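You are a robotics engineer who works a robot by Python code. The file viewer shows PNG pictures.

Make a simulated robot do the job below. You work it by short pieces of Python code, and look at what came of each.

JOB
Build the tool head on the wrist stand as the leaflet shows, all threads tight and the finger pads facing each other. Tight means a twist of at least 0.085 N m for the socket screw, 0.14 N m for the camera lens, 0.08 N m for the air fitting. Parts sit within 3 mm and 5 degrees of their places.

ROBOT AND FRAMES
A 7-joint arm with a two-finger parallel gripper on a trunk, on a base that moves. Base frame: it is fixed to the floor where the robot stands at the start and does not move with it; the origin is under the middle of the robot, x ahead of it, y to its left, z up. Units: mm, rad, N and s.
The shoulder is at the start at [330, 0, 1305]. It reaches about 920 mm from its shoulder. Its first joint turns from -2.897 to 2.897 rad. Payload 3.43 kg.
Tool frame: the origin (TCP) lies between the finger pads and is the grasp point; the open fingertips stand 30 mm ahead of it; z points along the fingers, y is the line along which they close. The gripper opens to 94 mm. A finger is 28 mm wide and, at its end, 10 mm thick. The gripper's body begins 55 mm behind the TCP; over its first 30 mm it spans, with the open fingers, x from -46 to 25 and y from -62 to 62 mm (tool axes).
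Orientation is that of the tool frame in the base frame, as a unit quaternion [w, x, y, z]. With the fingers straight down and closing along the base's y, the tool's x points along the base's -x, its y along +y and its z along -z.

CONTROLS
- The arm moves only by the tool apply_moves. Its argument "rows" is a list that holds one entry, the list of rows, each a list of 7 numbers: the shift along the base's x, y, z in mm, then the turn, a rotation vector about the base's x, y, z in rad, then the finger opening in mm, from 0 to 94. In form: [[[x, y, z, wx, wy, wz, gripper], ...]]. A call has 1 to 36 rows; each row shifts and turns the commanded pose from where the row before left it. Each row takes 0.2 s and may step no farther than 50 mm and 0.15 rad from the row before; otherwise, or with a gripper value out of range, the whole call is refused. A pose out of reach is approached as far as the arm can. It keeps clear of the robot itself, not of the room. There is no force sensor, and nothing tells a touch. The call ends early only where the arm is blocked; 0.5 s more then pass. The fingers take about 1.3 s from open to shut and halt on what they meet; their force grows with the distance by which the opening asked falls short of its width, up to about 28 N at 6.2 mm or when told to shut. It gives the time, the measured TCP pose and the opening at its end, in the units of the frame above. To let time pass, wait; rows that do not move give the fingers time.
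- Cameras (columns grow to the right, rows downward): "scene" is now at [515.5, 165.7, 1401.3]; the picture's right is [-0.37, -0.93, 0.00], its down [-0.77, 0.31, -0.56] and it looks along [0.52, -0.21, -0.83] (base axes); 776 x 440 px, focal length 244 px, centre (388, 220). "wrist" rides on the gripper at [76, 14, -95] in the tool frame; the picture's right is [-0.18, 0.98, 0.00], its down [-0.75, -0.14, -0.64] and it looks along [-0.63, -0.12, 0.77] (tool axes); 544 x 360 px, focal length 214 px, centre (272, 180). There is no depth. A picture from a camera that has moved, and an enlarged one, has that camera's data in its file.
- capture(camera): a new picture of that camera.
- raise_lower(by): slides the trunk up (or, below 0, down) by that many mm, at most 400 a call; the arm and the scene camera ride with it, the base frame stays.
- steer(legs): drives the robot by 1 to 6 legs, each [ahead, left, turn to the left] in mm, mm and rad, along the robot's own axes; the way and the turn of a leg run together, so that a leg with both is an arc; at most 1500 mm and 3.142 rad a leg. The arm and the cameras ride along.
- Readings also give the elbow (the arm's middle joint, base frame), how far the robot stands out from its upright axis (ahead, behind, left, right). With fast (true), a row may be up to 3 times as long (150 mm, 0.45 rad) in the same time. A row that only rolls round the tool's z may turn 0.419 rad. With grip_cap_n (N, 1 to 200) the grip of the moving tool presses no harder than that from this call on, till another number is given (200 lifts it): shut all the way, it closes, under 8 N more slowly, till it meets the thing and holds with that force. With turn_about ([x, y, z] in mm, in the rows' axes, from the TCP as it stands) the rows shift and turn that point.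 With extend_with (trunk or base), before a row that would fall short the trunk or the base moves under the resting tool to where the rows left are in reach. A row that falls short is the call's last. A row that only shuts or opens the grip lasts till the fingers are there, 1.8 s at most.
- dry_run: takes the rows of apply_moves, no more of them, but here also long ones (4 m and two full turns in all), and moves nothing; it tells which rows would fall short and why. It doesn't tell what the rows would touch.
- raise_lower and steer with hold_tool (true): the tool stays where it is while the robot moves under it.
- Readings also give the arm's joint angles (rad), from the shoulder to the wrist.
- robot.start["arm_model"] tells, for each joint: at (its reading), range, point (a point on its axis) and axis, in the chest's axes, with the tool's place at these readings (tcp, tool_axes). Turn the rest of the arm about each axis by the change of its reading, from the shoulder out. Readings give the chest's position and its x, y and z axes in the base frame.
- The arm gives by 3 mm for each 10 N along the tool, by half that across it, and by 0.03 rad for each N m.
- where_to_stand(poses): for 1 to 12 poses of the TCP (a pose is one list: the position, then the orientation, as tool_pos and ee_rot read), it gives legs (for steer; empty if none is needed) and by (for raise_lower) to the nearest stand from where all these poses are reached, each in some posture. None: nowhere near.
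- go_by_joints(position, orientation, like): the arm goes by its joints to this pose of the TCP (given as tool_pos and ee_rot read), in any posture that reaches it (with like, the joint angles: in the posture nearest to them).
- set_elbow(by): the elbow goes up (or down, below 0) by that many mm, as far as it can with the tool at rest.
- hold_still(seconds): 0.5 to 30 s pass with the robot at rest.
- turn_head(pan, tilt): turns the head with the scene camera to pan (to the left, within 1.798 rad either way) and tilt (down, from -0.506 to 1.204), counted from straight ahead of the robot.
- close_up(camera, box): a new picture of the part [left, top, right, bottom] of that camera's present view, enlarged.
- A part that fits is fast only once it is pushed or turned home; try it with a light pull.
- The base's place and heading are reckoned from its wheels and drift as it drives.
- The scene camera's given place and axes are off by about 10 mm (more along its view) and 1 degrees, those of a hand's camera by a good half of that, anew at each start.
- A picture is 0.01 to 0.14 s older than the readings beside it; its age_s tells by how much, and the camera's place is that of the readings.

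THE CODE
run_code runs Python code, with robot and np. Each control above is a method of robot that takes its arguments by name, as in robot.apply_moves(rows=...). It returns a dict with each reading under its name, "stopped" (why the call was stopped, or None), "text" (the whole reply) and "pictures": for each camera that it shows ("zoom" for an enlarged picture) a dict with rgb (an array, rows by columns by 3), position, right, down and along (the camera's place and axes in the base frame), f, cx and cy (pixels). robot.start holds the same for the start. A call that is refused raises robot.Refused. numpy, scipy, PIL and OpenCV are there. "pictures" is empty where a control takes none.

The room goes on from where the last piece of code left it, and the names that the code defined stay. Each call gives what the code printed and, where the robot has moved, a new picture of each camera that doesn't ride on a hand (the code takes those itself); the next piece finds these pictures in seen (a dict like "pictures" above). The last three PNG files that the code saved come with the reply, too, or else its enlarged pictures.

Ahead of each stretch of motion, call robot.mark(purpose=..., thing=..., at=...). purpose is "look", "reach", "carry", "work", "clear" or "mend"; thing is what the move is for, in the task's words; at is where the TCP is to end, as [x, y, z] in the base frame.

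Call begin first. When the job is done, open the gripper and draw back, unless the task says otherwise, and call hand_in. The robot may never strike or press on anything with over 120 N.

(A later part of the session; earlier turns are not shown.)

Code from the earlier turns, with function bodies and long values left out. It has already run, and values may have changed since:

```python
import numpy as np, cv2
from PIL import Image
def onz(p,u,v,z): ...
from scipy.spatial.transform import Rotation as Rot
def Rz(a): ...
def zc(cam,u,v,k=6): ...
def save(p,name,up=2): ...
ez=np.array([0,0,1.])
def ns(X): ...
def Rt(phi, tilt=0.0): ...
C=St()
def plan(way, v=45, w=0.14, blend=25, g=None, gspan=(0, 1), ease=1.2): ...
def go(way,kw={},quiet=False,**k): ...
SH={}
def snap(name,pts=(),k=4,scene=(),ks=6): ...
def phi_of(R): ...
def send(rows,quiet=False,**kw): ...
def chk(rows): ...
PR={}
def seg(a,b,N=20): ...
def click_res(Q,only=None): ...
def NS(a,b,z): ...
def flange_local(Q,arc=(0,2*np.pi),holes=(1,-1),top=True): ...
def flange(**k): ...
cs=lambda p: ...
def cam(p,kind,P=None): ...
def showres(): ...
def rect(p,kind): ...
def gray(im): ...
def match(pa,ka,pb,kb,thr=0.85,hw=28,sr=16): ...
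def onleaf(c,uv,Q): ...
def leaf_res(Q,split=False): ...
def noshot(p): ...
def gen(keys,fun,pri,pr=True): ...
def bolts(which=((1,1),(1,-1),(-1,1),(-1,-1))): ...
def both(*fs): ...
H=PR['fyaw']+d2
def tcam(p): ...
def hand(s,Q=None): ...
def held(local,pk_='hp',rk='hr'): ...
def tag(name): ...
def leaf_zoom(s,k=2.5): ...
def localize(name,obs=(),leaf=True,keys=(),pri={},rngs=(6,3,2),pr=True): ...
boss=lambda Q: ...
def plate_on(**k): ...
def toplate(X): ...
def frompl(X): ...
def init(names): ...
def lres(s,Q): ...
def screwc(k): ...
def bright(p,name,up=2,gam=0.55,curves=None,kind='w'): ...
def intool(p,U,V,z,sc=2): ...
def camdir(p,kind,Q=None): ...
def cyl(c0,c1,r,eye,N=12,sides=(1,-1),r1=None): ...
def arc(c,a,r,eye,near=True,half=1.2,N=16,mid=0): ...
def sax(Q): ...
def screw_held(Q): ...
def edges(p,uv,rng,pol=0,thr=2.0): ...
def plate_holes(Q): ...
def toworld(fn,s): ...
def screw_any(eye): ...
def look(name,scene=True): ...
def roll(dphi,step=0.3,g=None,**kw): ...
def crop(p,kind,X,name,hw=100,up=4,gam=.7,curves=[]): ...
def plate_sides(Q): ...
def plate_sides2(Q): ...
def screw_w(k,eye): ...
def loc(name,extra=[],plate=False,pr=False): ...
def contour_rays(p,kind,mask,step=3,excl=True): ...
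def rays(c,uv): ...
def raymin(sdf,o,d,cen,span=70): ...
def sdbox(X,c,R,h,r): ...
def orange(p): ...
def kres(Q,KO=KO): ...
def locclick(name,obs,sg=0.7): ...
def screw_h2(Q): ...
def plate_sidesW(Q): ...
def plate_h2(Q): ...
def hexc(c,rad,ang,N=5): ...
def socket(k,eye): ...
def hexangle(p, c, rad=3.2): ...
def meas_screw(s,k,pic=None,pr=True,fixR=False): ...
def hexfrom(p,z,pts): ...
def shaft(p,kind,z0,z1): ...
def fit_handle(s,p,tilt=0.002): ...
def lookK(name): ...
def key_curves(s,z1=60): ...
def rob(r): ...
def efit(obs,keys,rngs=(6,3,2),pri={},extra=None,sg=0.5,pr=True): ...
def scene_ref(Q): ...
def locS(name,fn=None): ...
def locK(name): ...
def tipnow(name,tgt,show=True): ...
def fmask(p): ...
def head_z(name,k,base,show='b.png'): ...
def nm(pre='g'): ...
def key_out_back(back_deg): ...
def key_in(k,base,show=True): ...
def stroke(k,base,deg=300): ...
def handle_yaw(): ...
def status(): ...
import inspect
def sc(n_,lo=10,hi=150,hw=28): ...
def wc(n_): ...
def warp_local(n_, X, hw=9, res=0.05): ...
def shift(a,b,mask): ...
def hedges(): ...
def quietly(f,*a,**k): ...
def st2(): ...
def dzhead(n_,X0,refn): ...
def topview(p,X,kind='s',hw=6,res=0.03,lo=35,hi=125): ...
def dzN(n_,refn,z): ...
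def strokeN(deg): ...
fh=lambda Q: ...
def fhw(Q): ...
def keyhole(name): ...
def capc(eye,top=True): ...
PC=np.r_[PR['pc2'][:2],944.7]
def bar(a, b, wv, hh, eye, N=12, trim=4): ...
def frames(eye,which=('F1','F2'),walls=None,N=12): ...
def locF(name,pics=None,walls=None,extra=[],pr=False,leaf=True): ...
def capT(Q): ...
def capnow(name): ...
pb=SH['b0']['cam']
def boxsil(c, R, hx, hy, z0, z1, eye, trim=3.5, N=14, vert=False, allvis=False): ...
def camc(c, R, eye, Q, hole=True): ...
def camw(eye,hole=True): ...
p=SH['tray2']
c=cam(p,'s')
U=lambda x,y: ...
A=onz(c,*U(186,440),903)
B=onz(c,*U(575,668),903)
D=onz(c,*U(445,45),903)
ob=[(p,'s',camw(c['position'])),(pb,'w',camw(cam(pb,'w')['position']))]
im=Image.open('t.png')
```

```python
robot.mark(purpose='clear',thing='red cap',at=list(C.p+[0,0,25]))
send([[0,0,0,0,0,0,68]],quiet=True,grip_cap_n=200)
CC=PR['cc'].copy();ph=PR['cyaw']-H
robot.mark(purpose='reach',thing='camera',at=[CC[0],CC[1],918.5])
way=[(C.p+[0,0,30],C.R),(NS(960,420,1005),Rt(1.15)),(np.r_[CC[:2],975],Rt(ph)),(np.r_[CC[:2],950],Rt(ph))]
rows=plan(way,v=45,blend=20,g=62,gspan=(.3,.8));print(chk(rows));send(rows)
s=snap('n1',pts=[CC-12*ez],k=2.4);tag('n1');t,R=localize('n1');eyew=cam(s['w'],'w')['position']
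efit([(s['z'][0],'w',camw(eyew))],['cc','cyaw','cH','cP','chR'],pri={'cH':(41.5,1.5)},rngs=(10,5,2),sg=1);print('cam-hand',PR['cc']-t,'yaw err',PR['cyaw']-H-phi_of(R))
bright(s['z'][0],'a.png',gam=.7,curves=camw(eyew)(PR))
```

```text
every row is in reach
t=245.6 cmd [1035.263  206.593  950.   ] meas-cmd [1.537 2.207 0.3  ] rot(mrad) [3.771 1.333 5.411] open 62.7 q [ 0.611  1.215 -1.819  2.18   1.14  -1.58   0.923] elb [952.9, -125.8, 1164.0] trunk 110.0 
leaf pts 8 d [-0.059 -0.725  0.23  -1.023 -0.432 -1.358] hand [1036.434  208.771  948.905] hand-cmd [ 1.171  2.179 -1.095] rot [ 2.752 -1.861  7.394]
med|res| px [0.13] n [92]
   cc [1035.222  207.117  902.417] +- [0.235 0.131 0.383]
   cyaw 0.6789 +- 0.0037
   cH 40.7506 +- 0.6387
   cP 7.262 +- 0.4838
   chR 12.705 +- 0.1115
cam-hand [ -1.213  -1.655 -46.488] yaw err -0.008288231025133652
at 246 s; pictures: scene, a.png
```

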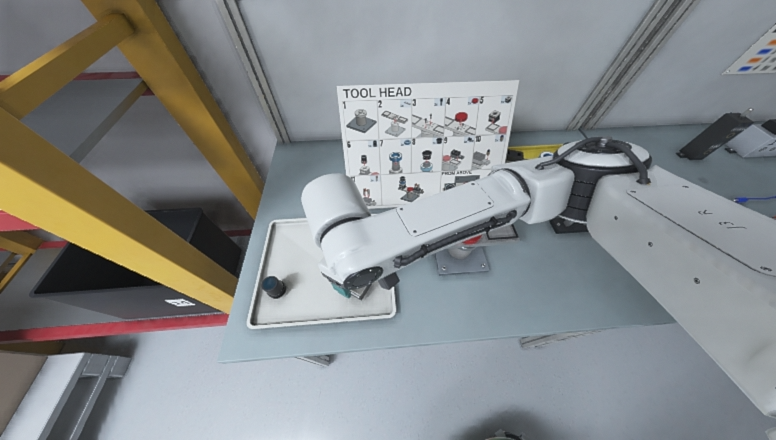

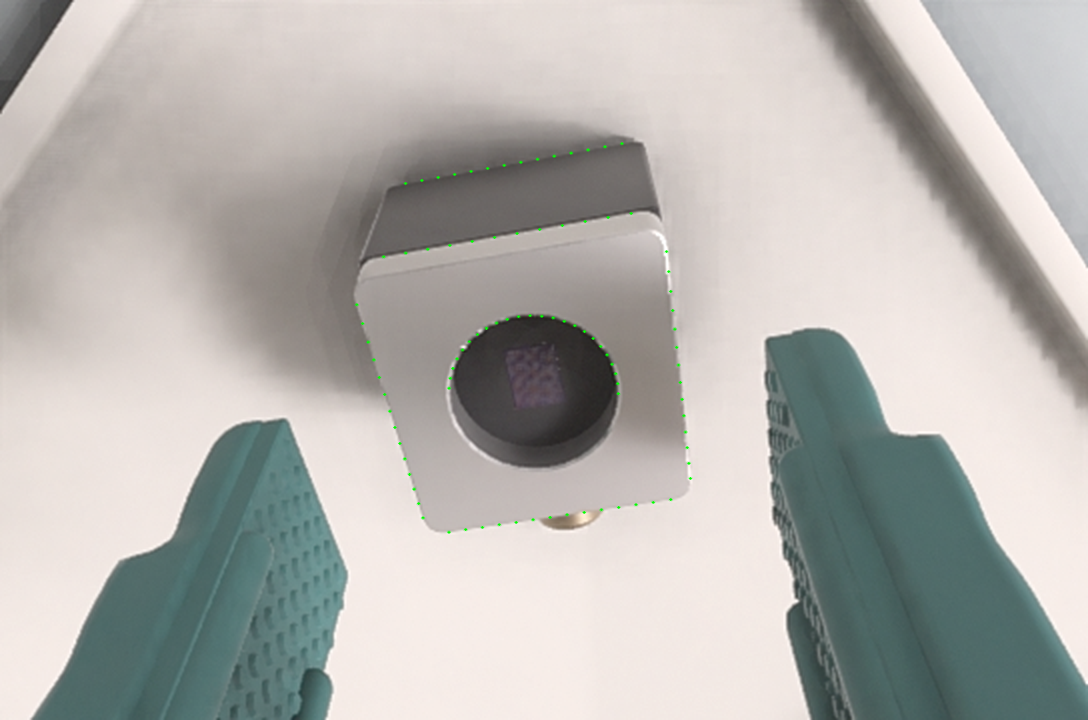

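```python
d=PR['cc']-t;go([(C.p+[d[0],d[1],d[2]+16.4],Rz(-0.006)@C.R)],v=16,g=54);send([[0,0,0,0,0,0,0]])
PR['cH']=40.9;PR['cP']=7.1;PR['ca']=21.95
F1C=frompl([-77.95,0,0]);phP=PR['pyaw2']+np.pi-H;print(F1C,np.degrees(phP))
if 42<C.r['opening']<45:
    robot.mark(purpose='carry',thing='camera into the square frame',at=[F1C[0],F1C[1],1002])
    way=[(C.p+[0,0,60],C.R),(NS(975,440,1020),Rt(1.3)),(np.r_[F1C[:2]+NS(0,12,0)[:2],1024],Rt(phP)),(np.r_[F1C[:2],1013],Rt(phP))]
    rows=plan(way,v=40,blend=20);print(chk(rows));send(rows)
    s=snap('n2',pts=[(268,135)],k=2.2,scene=[F1C+[0,0,20]]);s['bolt']=zc('wrist',272,62,1.5);tag('n2')
    bright(s['z'][0],'a.png',gam=.7);bright(s['sz'][0],'b.png',gam=.7,kind='s');save(s['w'],'c.png')
```

```text
t=246.7 cmd [1034.05   204.938  919.912] meas-cmd [-0.95   2.462 -2.212] rot(mrad) [ 0.096 -6.323  5.088] open 53.7 q [ 0.62   1.178 -1.89   2.145  1.065 -1.536  0.92 ] elb [943.4, -125.4, 1153.2] trunk 110.0 
t=248.0 cmd [1034.05   204.938  919.912] meas-cmd [-0.45   2.462 -2.012] rot(mrad) [ 1.322 -3.775  5.088] open 43.7 q [ 0.618  1.178 -1.888  2.143  1.066 -1.536  0.918] elb [943.4, -125.4, 1153.2] trunk 110.0 
[1056.136   21.923  944.741] 90.17814549764314
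every row is in reach
t=250.1 cmd [1056.136   21.923 1013.   ] meas-cmd [-0.736 -0.023 -1.3  ] rot(mrad) [2.026 3.987 3.158] open 43.7 q [ 1.063  1.414 -1.775  2.293  1.321 -1.522 -0.023] elb [856.9, -260.1, 1242.9] trunk 110.0
at 250 s; pictures: scene, a.png, b.png, c.png
```

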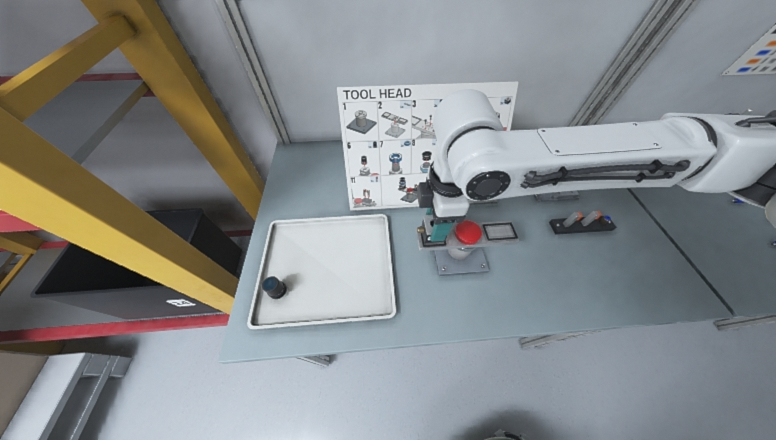

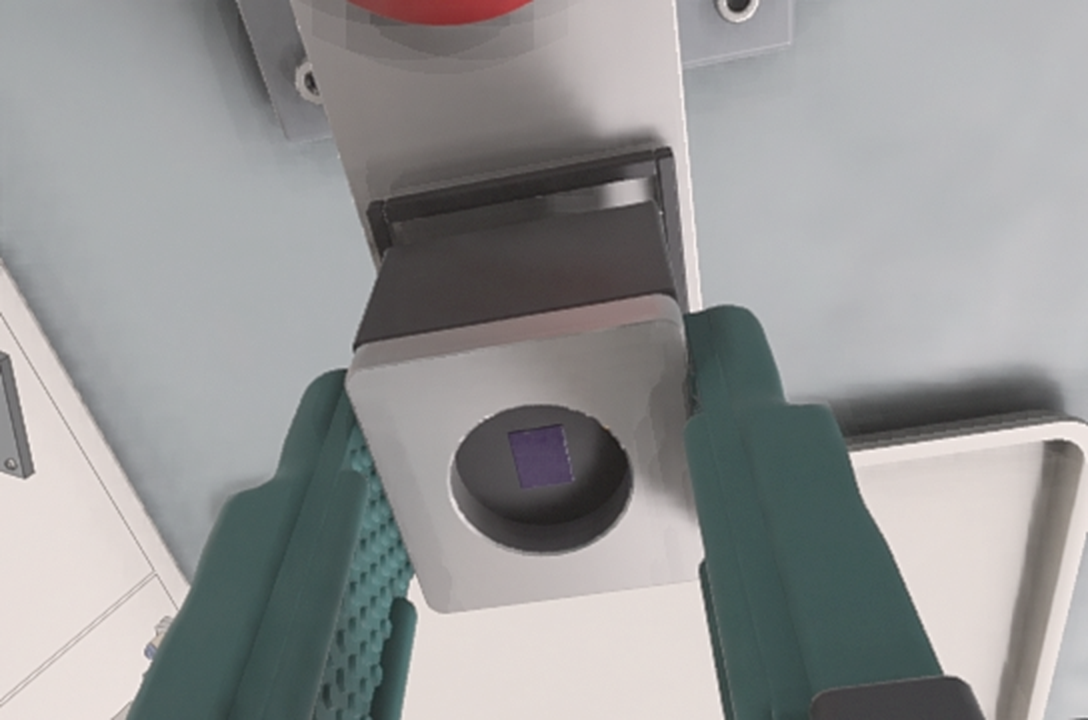

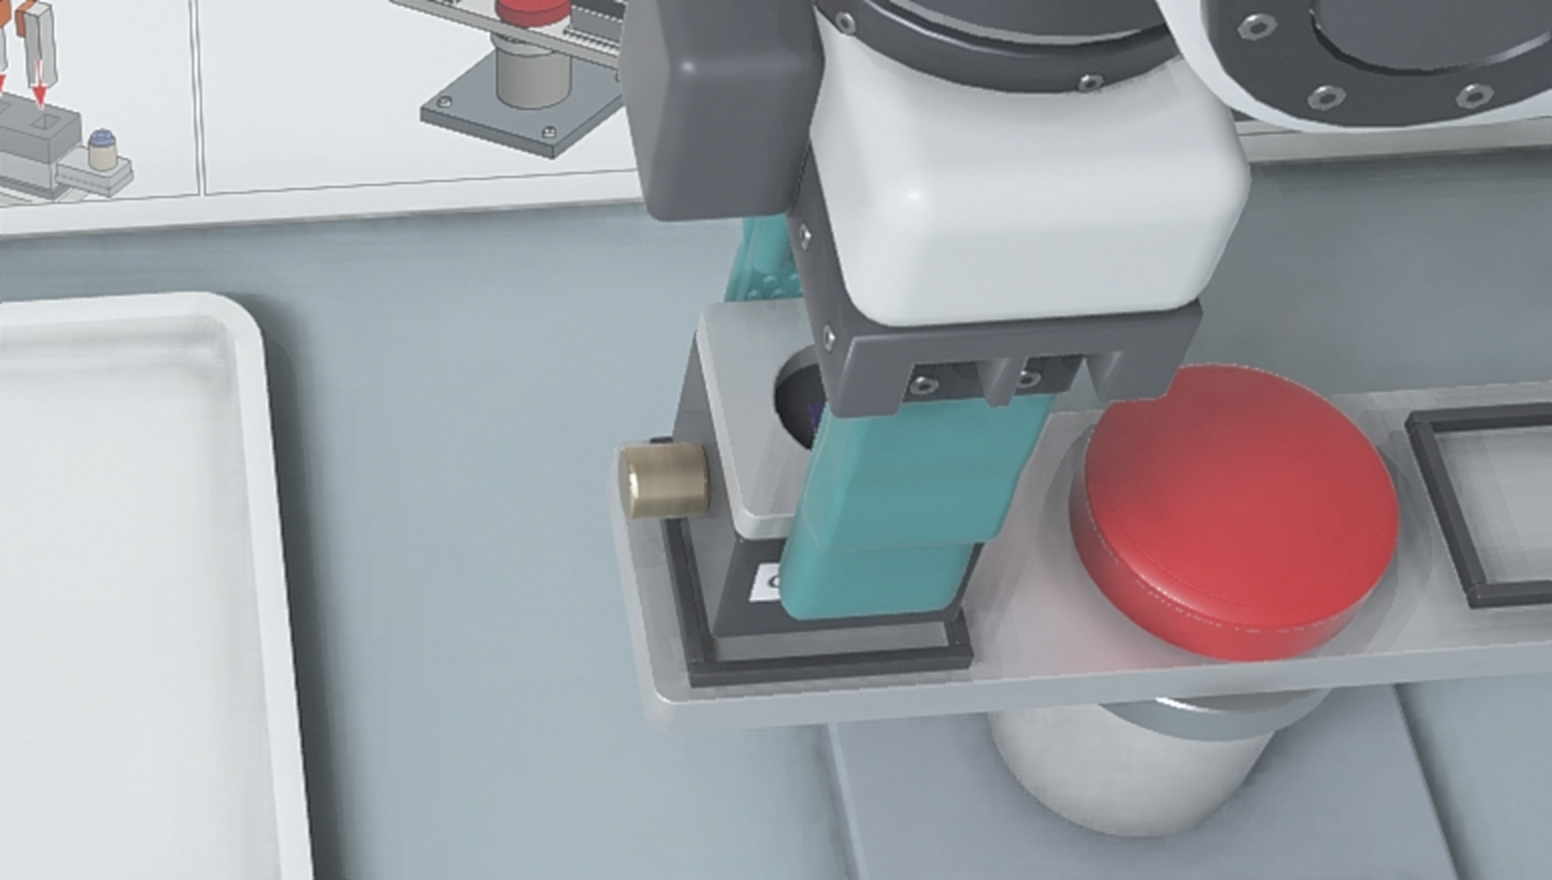

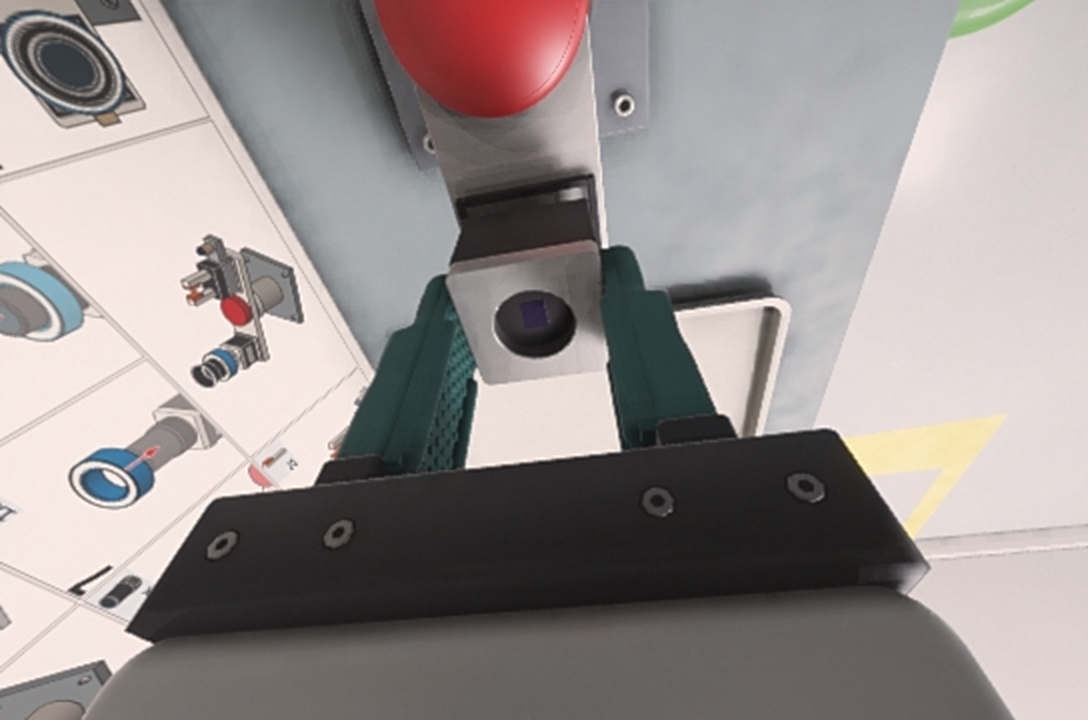

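```python
RU=np.diag([-1.,1,-1])
def objpose(s,Q=None):
    Q=PR if Q is None else Q;t,R=hand(s,Q);return t+R@Q['op'],R@Rot.from_rotvec(Q['or']).as_matrix()@RU
def capfix(eye): return lambda Q:[arc(PC+13.1*ez,-ez,27.8,eye,False,1.3,30)]
def psides(x0,x1,ys=(-1,1)): return lambda Q:[seg([x0,y*27.7,-.3],[x1,y*27.7,-.3],24)@Rz(Q['pyaw2']).T+Q['pc2'] for y in ys]
def cat(*fs): return lambda Q:[c for f in fs for c in f(Q)]
def sceneloc(name,fn):
    s=SH[name];kk='ds_'+name;PR[kk]=np.zeros(6)
    for p in s['sz']: p['shot']=kk
    efit([(s['sz'][0],'s',fn)],[kk],pri={kk:(np.zeros(6),np.array([.3,.3,.3,1,1,1]))},rngs=(4,2),sg=1,pr=False);return kk
def camnow(name,new=True,sig=1.):
    if new: s=snap(name,pts=[(268,135)],k=2.2,scene=[F1C+[0,0,20]]);s['bolt']=zc('wrist',272,62,1.5);tag(name)
    s=SH[name];ew=cam(s['w'],'w')['position'];es=cam(s['s'],'s')['position'];k='d_'+name;PR[k]=np.zeros(6)
    fw=cat(frames(ew,walls=[('F1',1)],N=24),psides(-50,-30))
    t,R=quietly(localize,name,[(s['z'][0],'w',fw),(s['bolt'],'w',cat(capfix(ew),bolts()))],pr=False,rngs=(7,4,2))
    fs=cat(frames(es,walls=[('F2',0),('F2',2),('F2',3),('F1',2),('F1',3)]),lambda Q:[arc(PC+.3*ez,-ez,28,es,True,1.3,20)],capfix(es))
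    kk=sceneloc(name,fs)
    ow=lambda Q:camc(*objpose(s,Q),ew,Q)
    def os_(Q):
        c,R=objpose(s,Q);a=Q['ca'];Hh=Q['cH'];L=[seg([a,-a+3,-Hh],[a,a-3,-Hh],12),seg([a-2,a,-Hh],[a-12,a,-Hh],6),seg([a,-a+4,-Q['cP']],[a,a-4,-Q['cP']],12),seg([a-2,-a,0],[a-12,-a,0],6)]
        return [x@R.T+c for x in L]
    pri={'op':(PR['op'].copy(),sig*np.array([1.,.5,1.])),'or':(PR['or'].copy(),sig*0.01)}
    efit([(s['z'][0],'w',ow)],['op','or'],pri=pri,rngs=(8,4,2),sg=1,pr=False)
    c,R=objpose(s);print('wrist only',c-PR['cH']*R[:,2]-F1C)
    efit([(s['z'][0],'w',ow),(s['sz'][0],'s',os_)],['op','or'],pri=pri,rngs=(3,2),sg=1,pr=False)
    c,R=objpose(s);B=c-PR['cH']*R[:,2];rv=Rot.from_matrix(R@Rz(PR['pyaw2']+np.pi).T).as_rotvec()
    print('op',PR['op'],PR['or'],'hand-cmd',t-s['cp'],'bottom-frame',B-F1C,'rot mrad',rv*1000)
    bright(s['z'][0],'a.png',gam=.7,curves=ow(PR)+fw(PR));crop(s['sz'][0],'s',F1C+[0,-20,15],'b.png',hw=170,up=3,gam=.7,curves=os_(PR)+fs(PR));return B-F1C,rv
PR['op']=np.array([0,0,15.8]);PR['or']=np.zeros(3)
er,rv=camnow('n2',False)
```

```text
wrist only [0.862 1.11  9.836]
op [-0.884 -0.166 14.487] [ 0.004  0.002 -0.   ] hand-cmd [ 0.326 -0.311 -2.314] bottom-frame [ 0.956  0.604 10.563] rot mrad [ 1.353 -4.716  2.383]
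at 250 s; pictures: a.png, b.png
```

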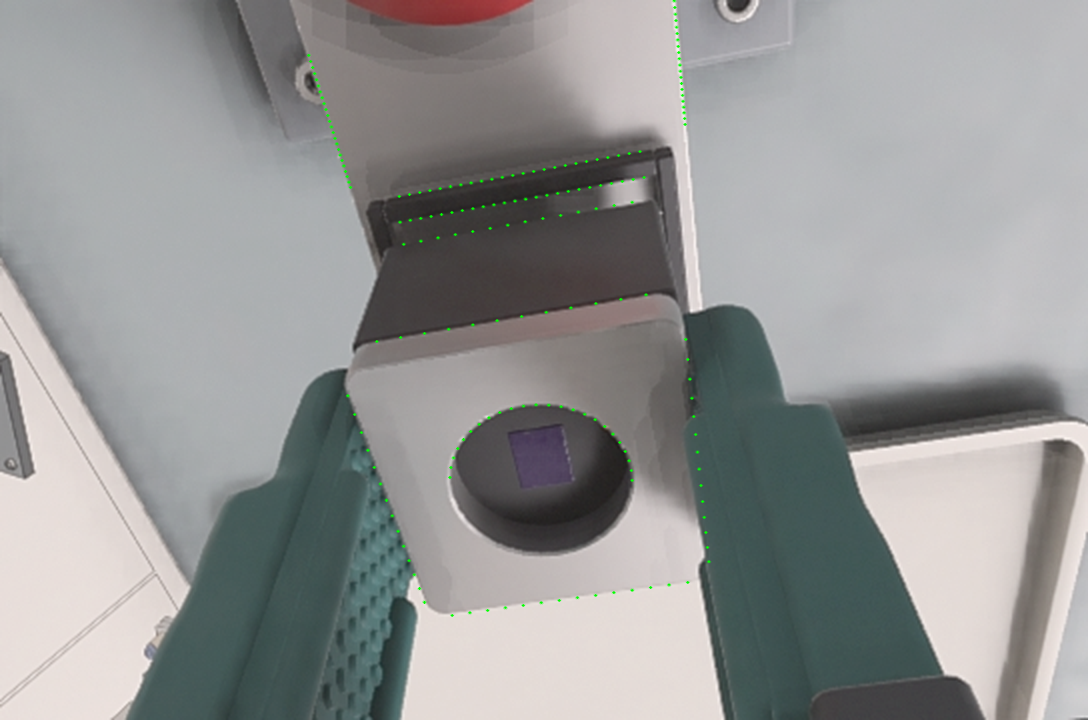

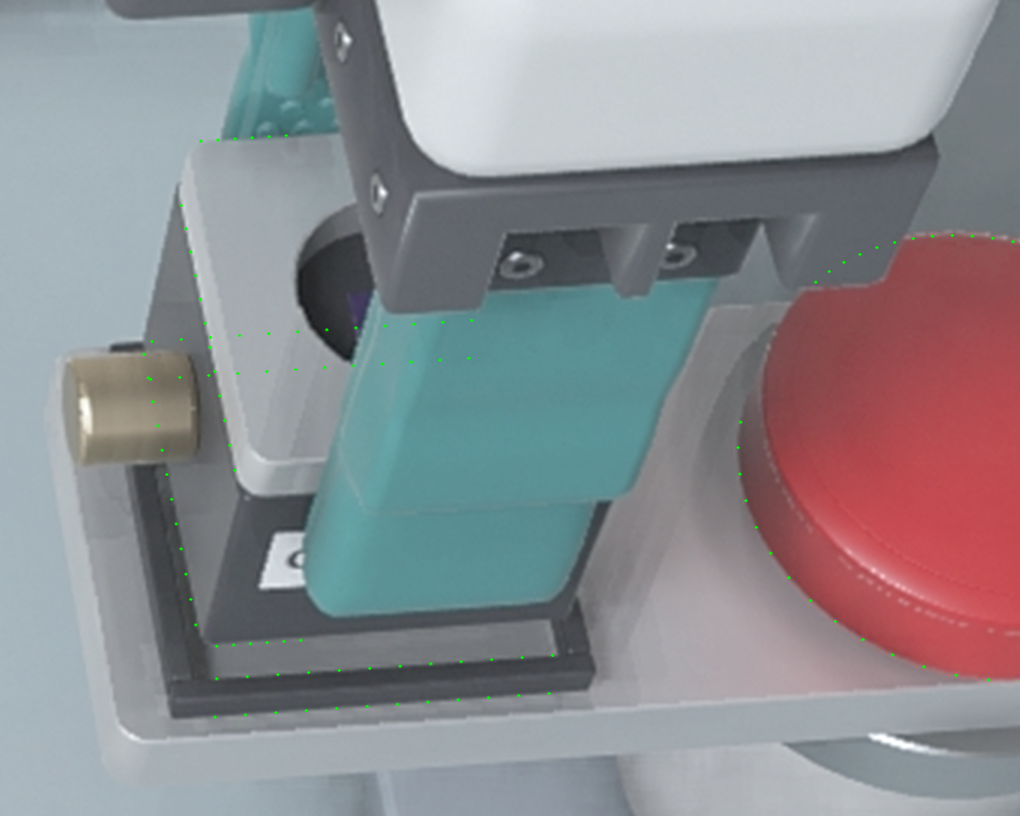

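```python
src=inspect.getsource(camnow).replace("('F1',2),('F1',3)]","('F1',2)]");exec(src)
send([[-0.55,-0.45,-2.2,0,0,-0.002,0],[-0.4,-0.35,-2.4,0,0,0,0]]);er,rv=camnow('n3',sig=.5)
```

```text
t=250.8 cmd [1055.186   21.123 1008.4  ] meas-cmd [-0.586  0.077 -0.5  ] rot(mrad) [3.638 5.171 2.361] open 43.7 q [ 1.066  1.407 -1.784  2.295  1.311 -1.52  -0.023] elb [858.7, -260.5, 1239.1] trunk 110.0 
wrist only [-0.574  0.494  6.098]
op [-0.863 -0.063 14.503] [-0.004  0.005 -0.002] hand-cmd [-0.227  0.096 -1.711] bottom-frame [-1.025  0.196  6.552] rot mrad [0.683 4.431 3.228]
at 251 s; pictures: scene, a.png, b.png
```

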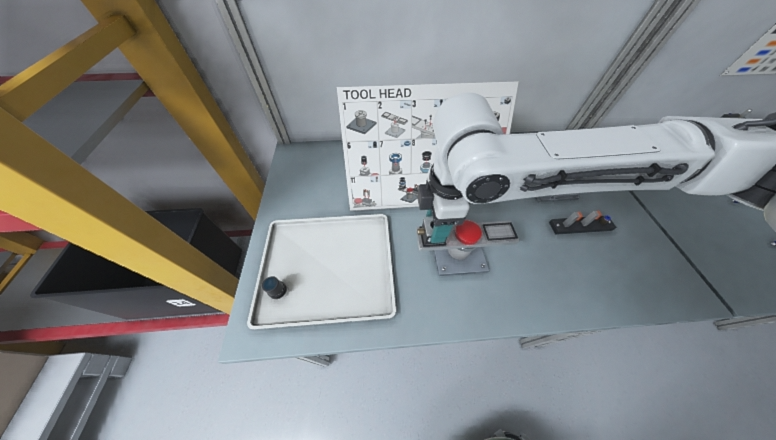

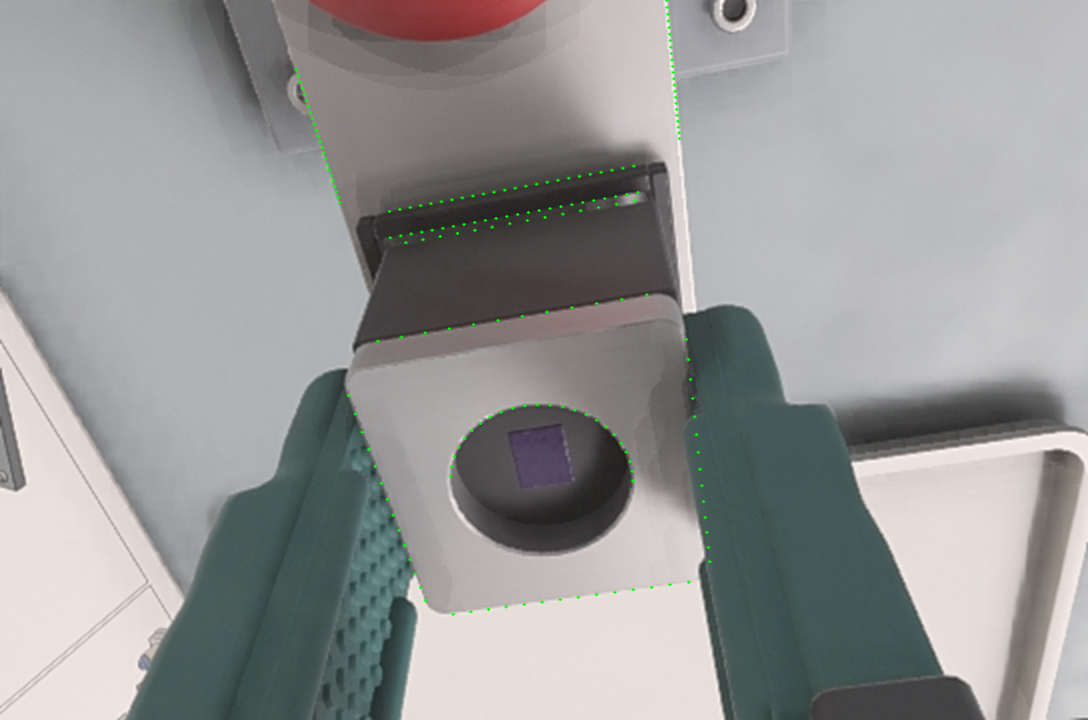

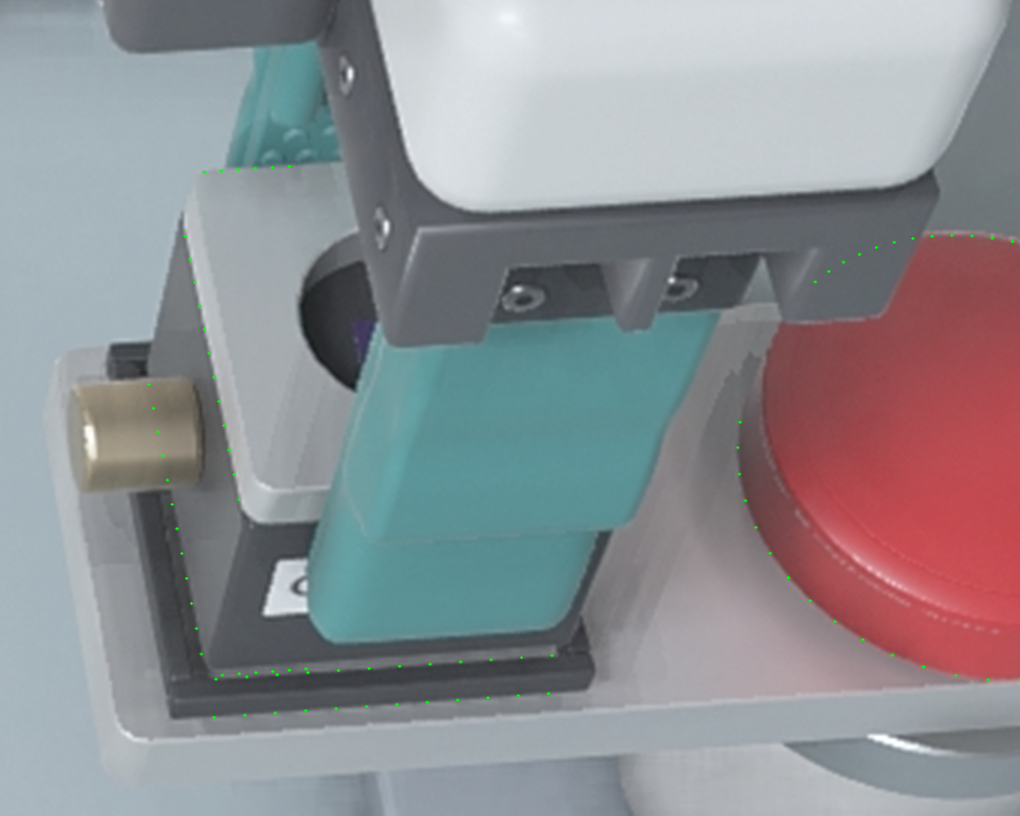

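```python
robot.mark(purpose='work',thing='push the camera home',at=[F1C[0],F1C[1],1000])
send([[0.45,-0.35,-0.8,0,0,-0.002,0],[0,0,-2,0,0,0,0],[0,0,-3.3,0,0,0,0],[0,0,-3.2,0,0,0,0]]);er,rv=camnow('n4',sig=.5)
```

```text
t=252.0 cmd [1055.636   20.773  999.1  ] meas-cmd [-1.036  0.227  0.9  ] rot(mrad) [ 3.982 -2.034  4.361] open 43.7 q [ 1.068  1.395 -1.801  2.288  1.286 -1.511 -0.026] elb [854.4, -259.2, 1236.5] trunk 110.0 
wrist only [ 0.141  0.284 -0.457]
op [-0.823 -0.048 14.387] [-0.008  0.012 -0.002] hand-cmd [0.103 0.357 0.826] bottom-frame [-0.2   -0.079 -0.09 ] rot mrad [-3.433  4.519  3.524]
at 252 s; pictures: scene, a.png, b.png
```

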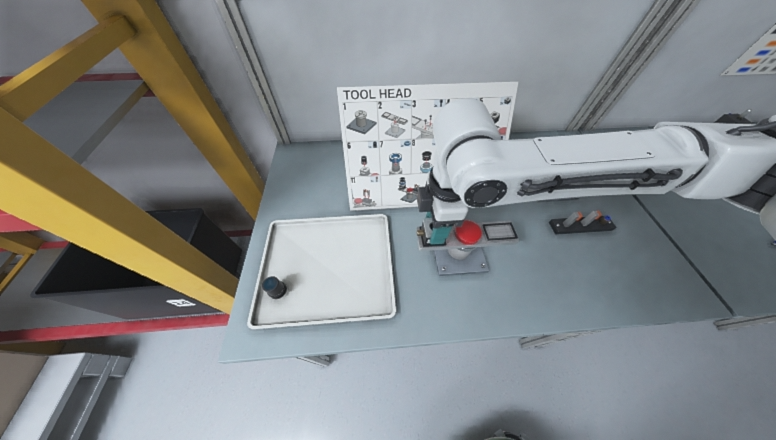

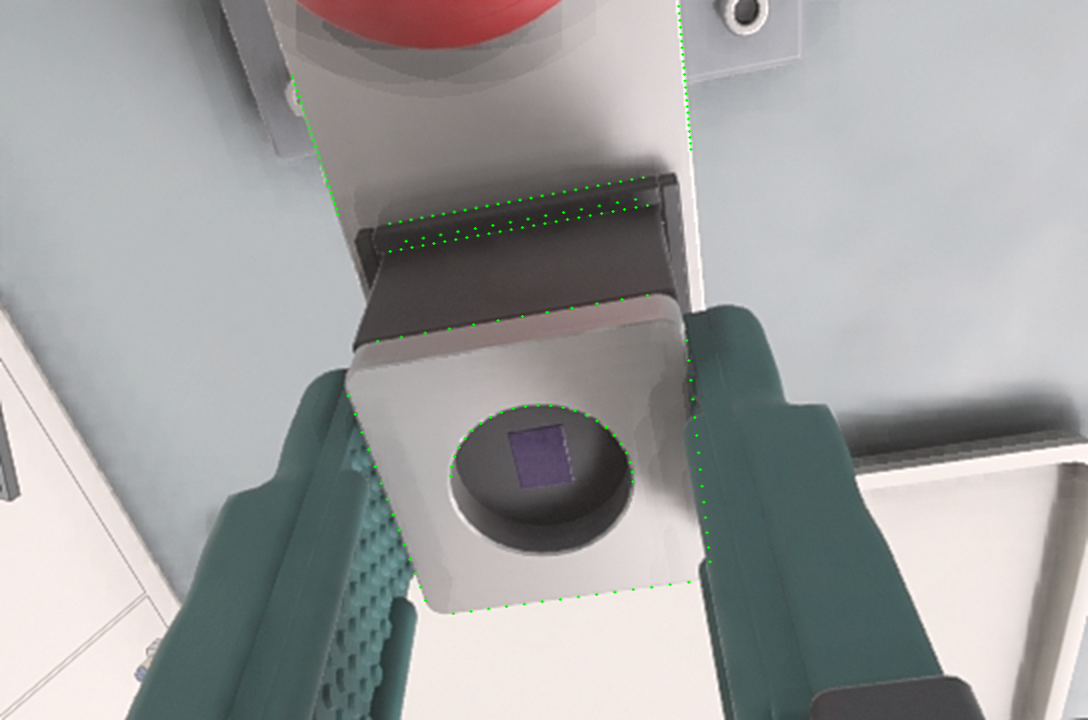

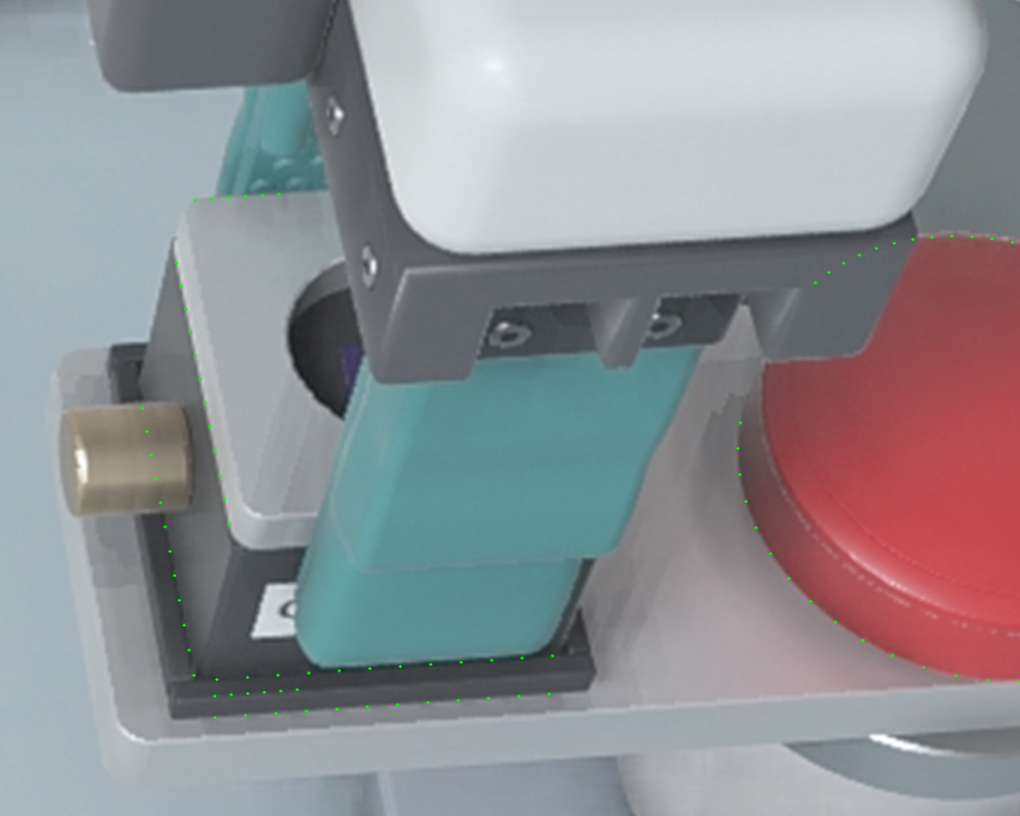

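```python
send([[0,0,-2.5,0,0,0,0],[0,0,-2.5,0,0,0,0]]);er,rv=camnow('n5',sig=.5)
robot.mark(purpose='work',thing='light pull on the camera',at=[F1C[0],F1C[1],1006])
send([[0,0,3.8,0,0,0,0],[0,0,3,0,0,0,0]],quiet=True)
send([[0,0,0.5,0,0,0,0],[0,0,1,0,0,0,0],[0,0,2,0,0,0,0],[0,0,2,0,0,0,0]],grip_cap_n=2)
PR['op']=PR['op']+[0,0,2.];er,rv=camnow('n6',sig=1.5)
```

```text
t=252.6 cmd [1055.636   20.773  994.1  ] meas-cmd [-1.036  0.227  5.9  ] rot(mrad) [ 3.982 -2.034  4.361] open 43.7 q [ 1.068  1.393 -1.801  2.286  1.285 -1.511 -0.026] elb [855.4, -259.9, 1233.6] trunk 110.0 
wrist only [-0.094  0.061 -0.255]
op [-0.813 -0.072 14.378] [-0.01   0.014 -0.002] hand-cmd [0.092 0.381 5.834] bottom-frame [-0.256 -0.136 -0.073] rot mrad [-5.066  6.237  3.332]
t=254.5 cmd [1055.636   20.773 1006.4  ] meas-cmd [-1.036 -0.273  0.   ] rot(mrad) [ 3.982 -2.034  4.361] open 44.1 q [ 1.072  1.4   -1.791  2.297  1.297 -1.518 -0.024] elb [852.0, -259.8, 1238.3] trunk 110.0 
wrist only [-0.097  0.522  1.247]
op [-2.014 -0.084 17.015] [-0.025  0.007 -0.008] hand-cmd [-0.448 -0.517 -2.172] bottom-frame [-0.96   0.515  1.592] rot mrad [ 5.128 19.47   8.008]
at 254 s; pictures: scene, a.png, b.png
```

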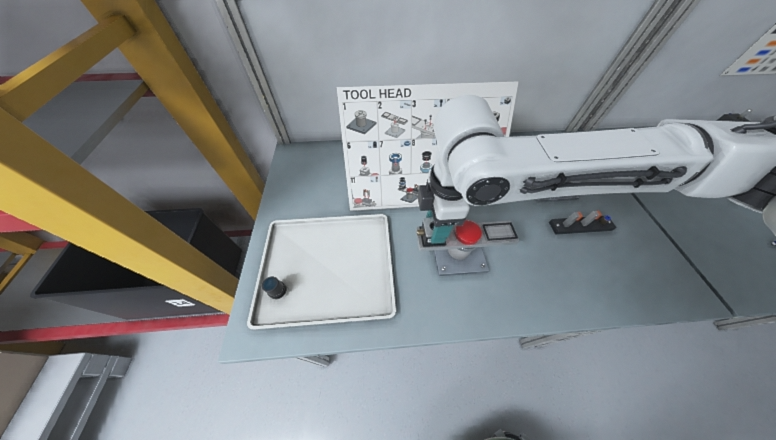

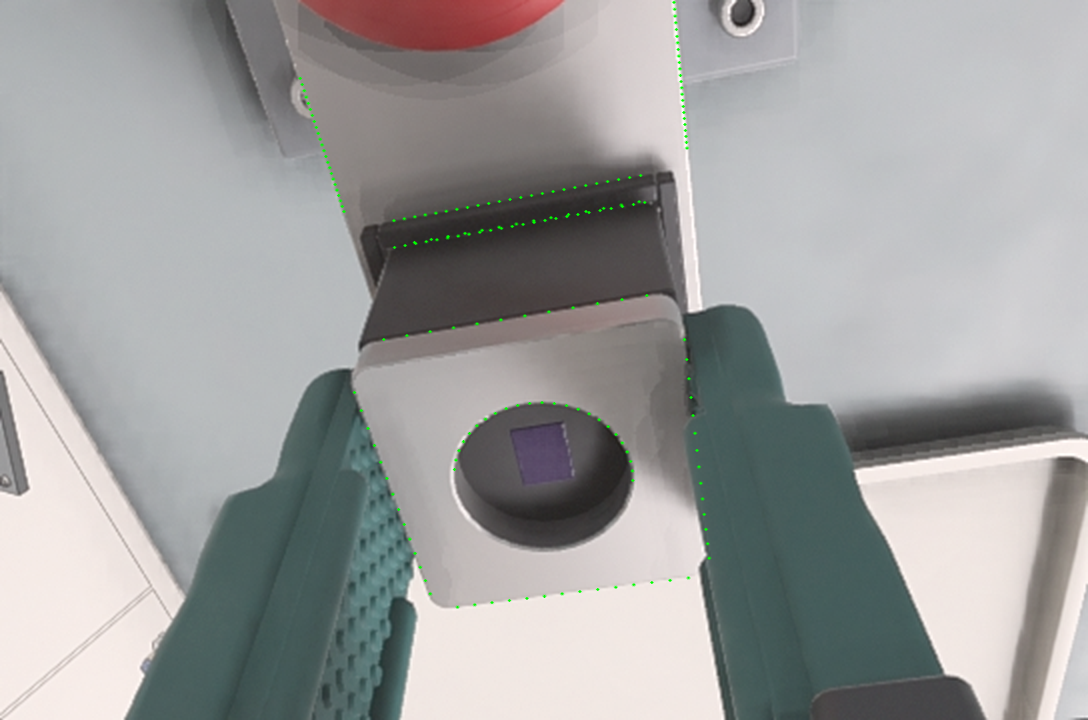

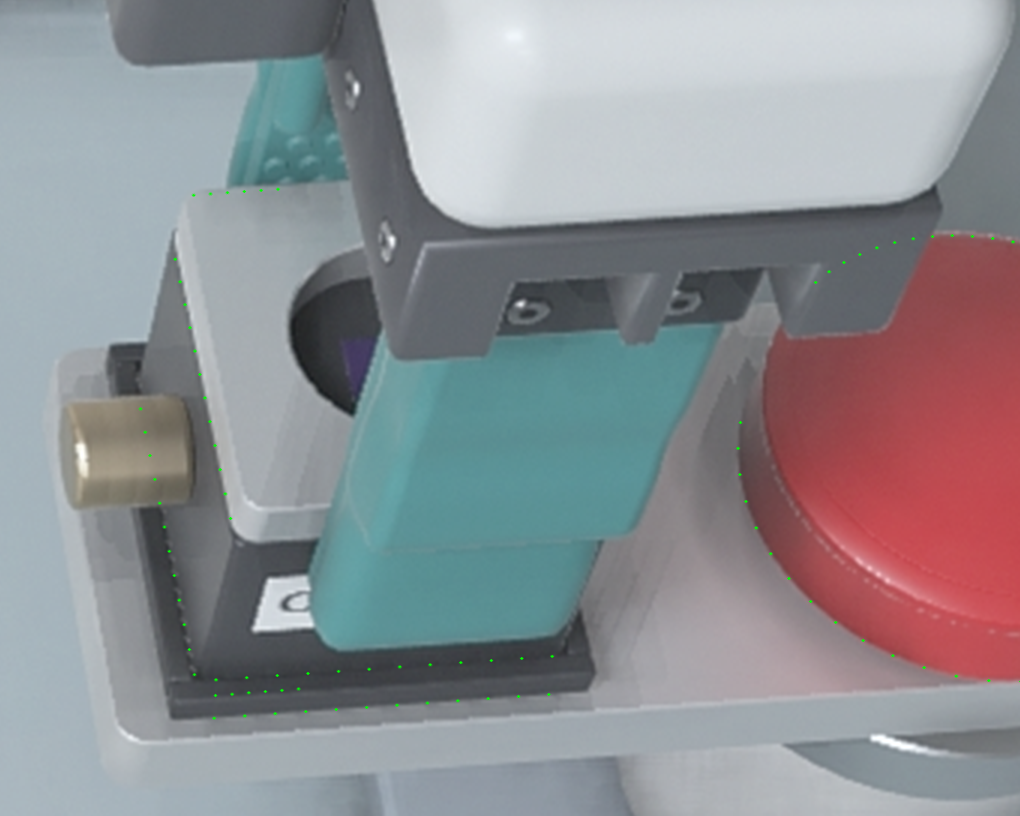

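```python
robot.mark(purpose='work',thing='push the camera home',at=[F1C[0],F1C[1],1002])
send([[0,0,0,0,0,0,0],[0,0,-1.5,0,0,0,0],[0,0,-3,0,0,0,0],[0,0,-4,0,0,0,0],[0,0,-3,0,0,0,0],[0,0,-2,0,0,0,0],[0,0,0,0,0,0,0]],grip_cap_n=200)
PR['or']=np.zeros(3);er,rv=camnow('n7',sig=1.)
```

```text
t=255.9 cmd [1055.636   20.773  992.9  ] meas-cmd [-1.236 -0.473  9.6  ] rot(mrad) [ 3.558 -4.83   4.361] open 43.9 q [ 1.072  1.393 -1.794  2.29   1.288 -1.517 -0.03 ] elb [854.5, -259.5, 1234.1] trunk 110.0 
wrist only [-0.585 -1.947  0.969]
op [-1.888 -0.069 16.617] [-0.009  0.021 -0.003] hand-cmd [-0.148 -0.82   9.134] bottom-frame [-0.114 -0.582 -0.204] rot mrad [-11.835   5.694   4.518]
at 256 s; pictures: scene, a.png, b.png
```

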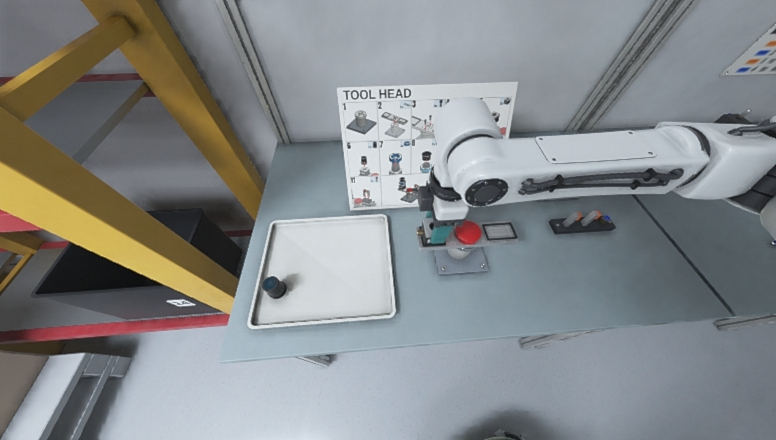

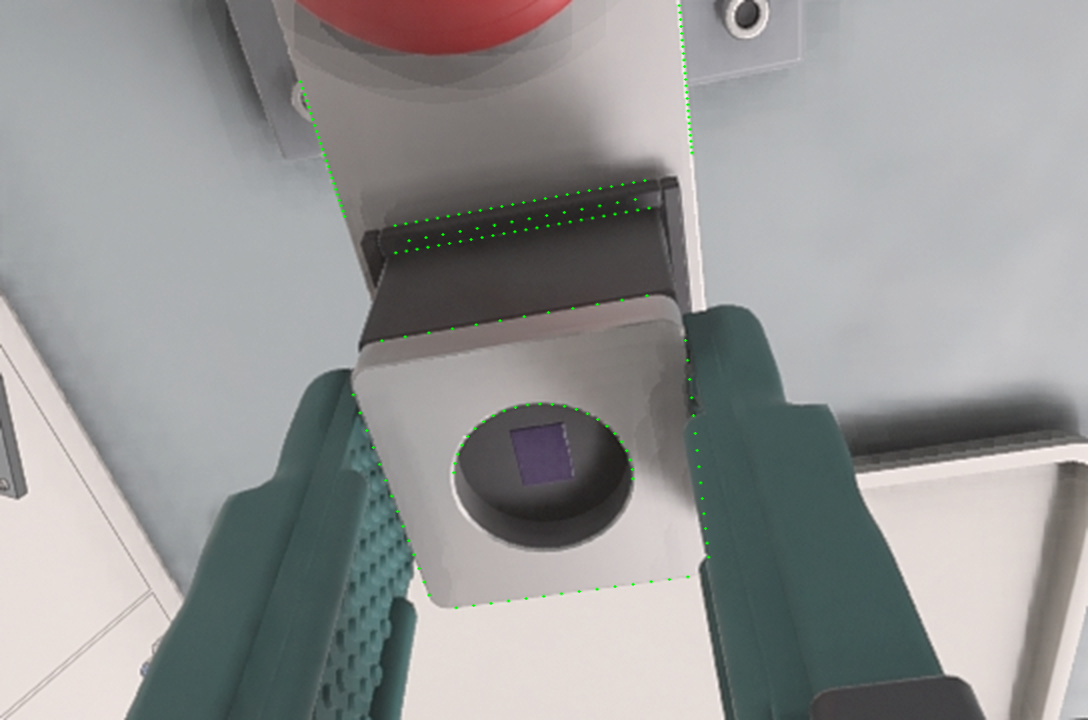

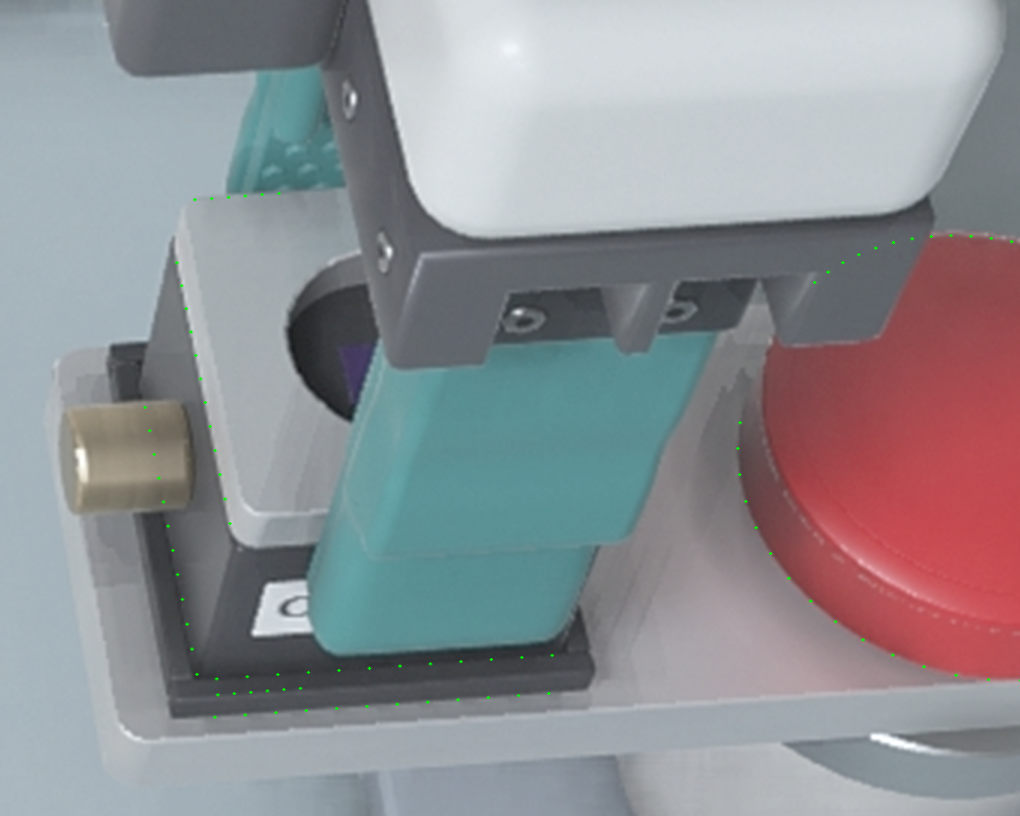

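```python
robot.mark(purpose='work',thing='light pull on the camera',at=[F1C[0],F1C[1],1004])
send([[0,0,4,0,0,0,0],[0,0,5,0,0,0,0],[0,0,3,0,0,0,0],[0,0,1.6,0,0,0,0]]);er,rv=camnow('n8',sig=.5)
```

```text
t=257.0 cmd [1055.636   20.773 1006.5  ] meas-cmd [-0.936  0.827 -0.8  ] rot(mrad) [4.406 0.762 4.361] open 43.7 q [ 1.072  1.396 -1.787  2.293  1.299 -1.522 -0.028] elb [854.1, -259.7, 1232.9] trunk 110.0 
wrist only [ 0.306 -0.06   1.861]
op [-1.943 -0.117 16.667] [-0.007  0.014 -0.001] hand-cmd [ 0.247 -0.663 -2.122] bottom-frame [ 0.339 -0.184  2.083] rot mrad [-6.516  4.803  0.692]
at 257 s; pictures: scene, a.png, b.png
```

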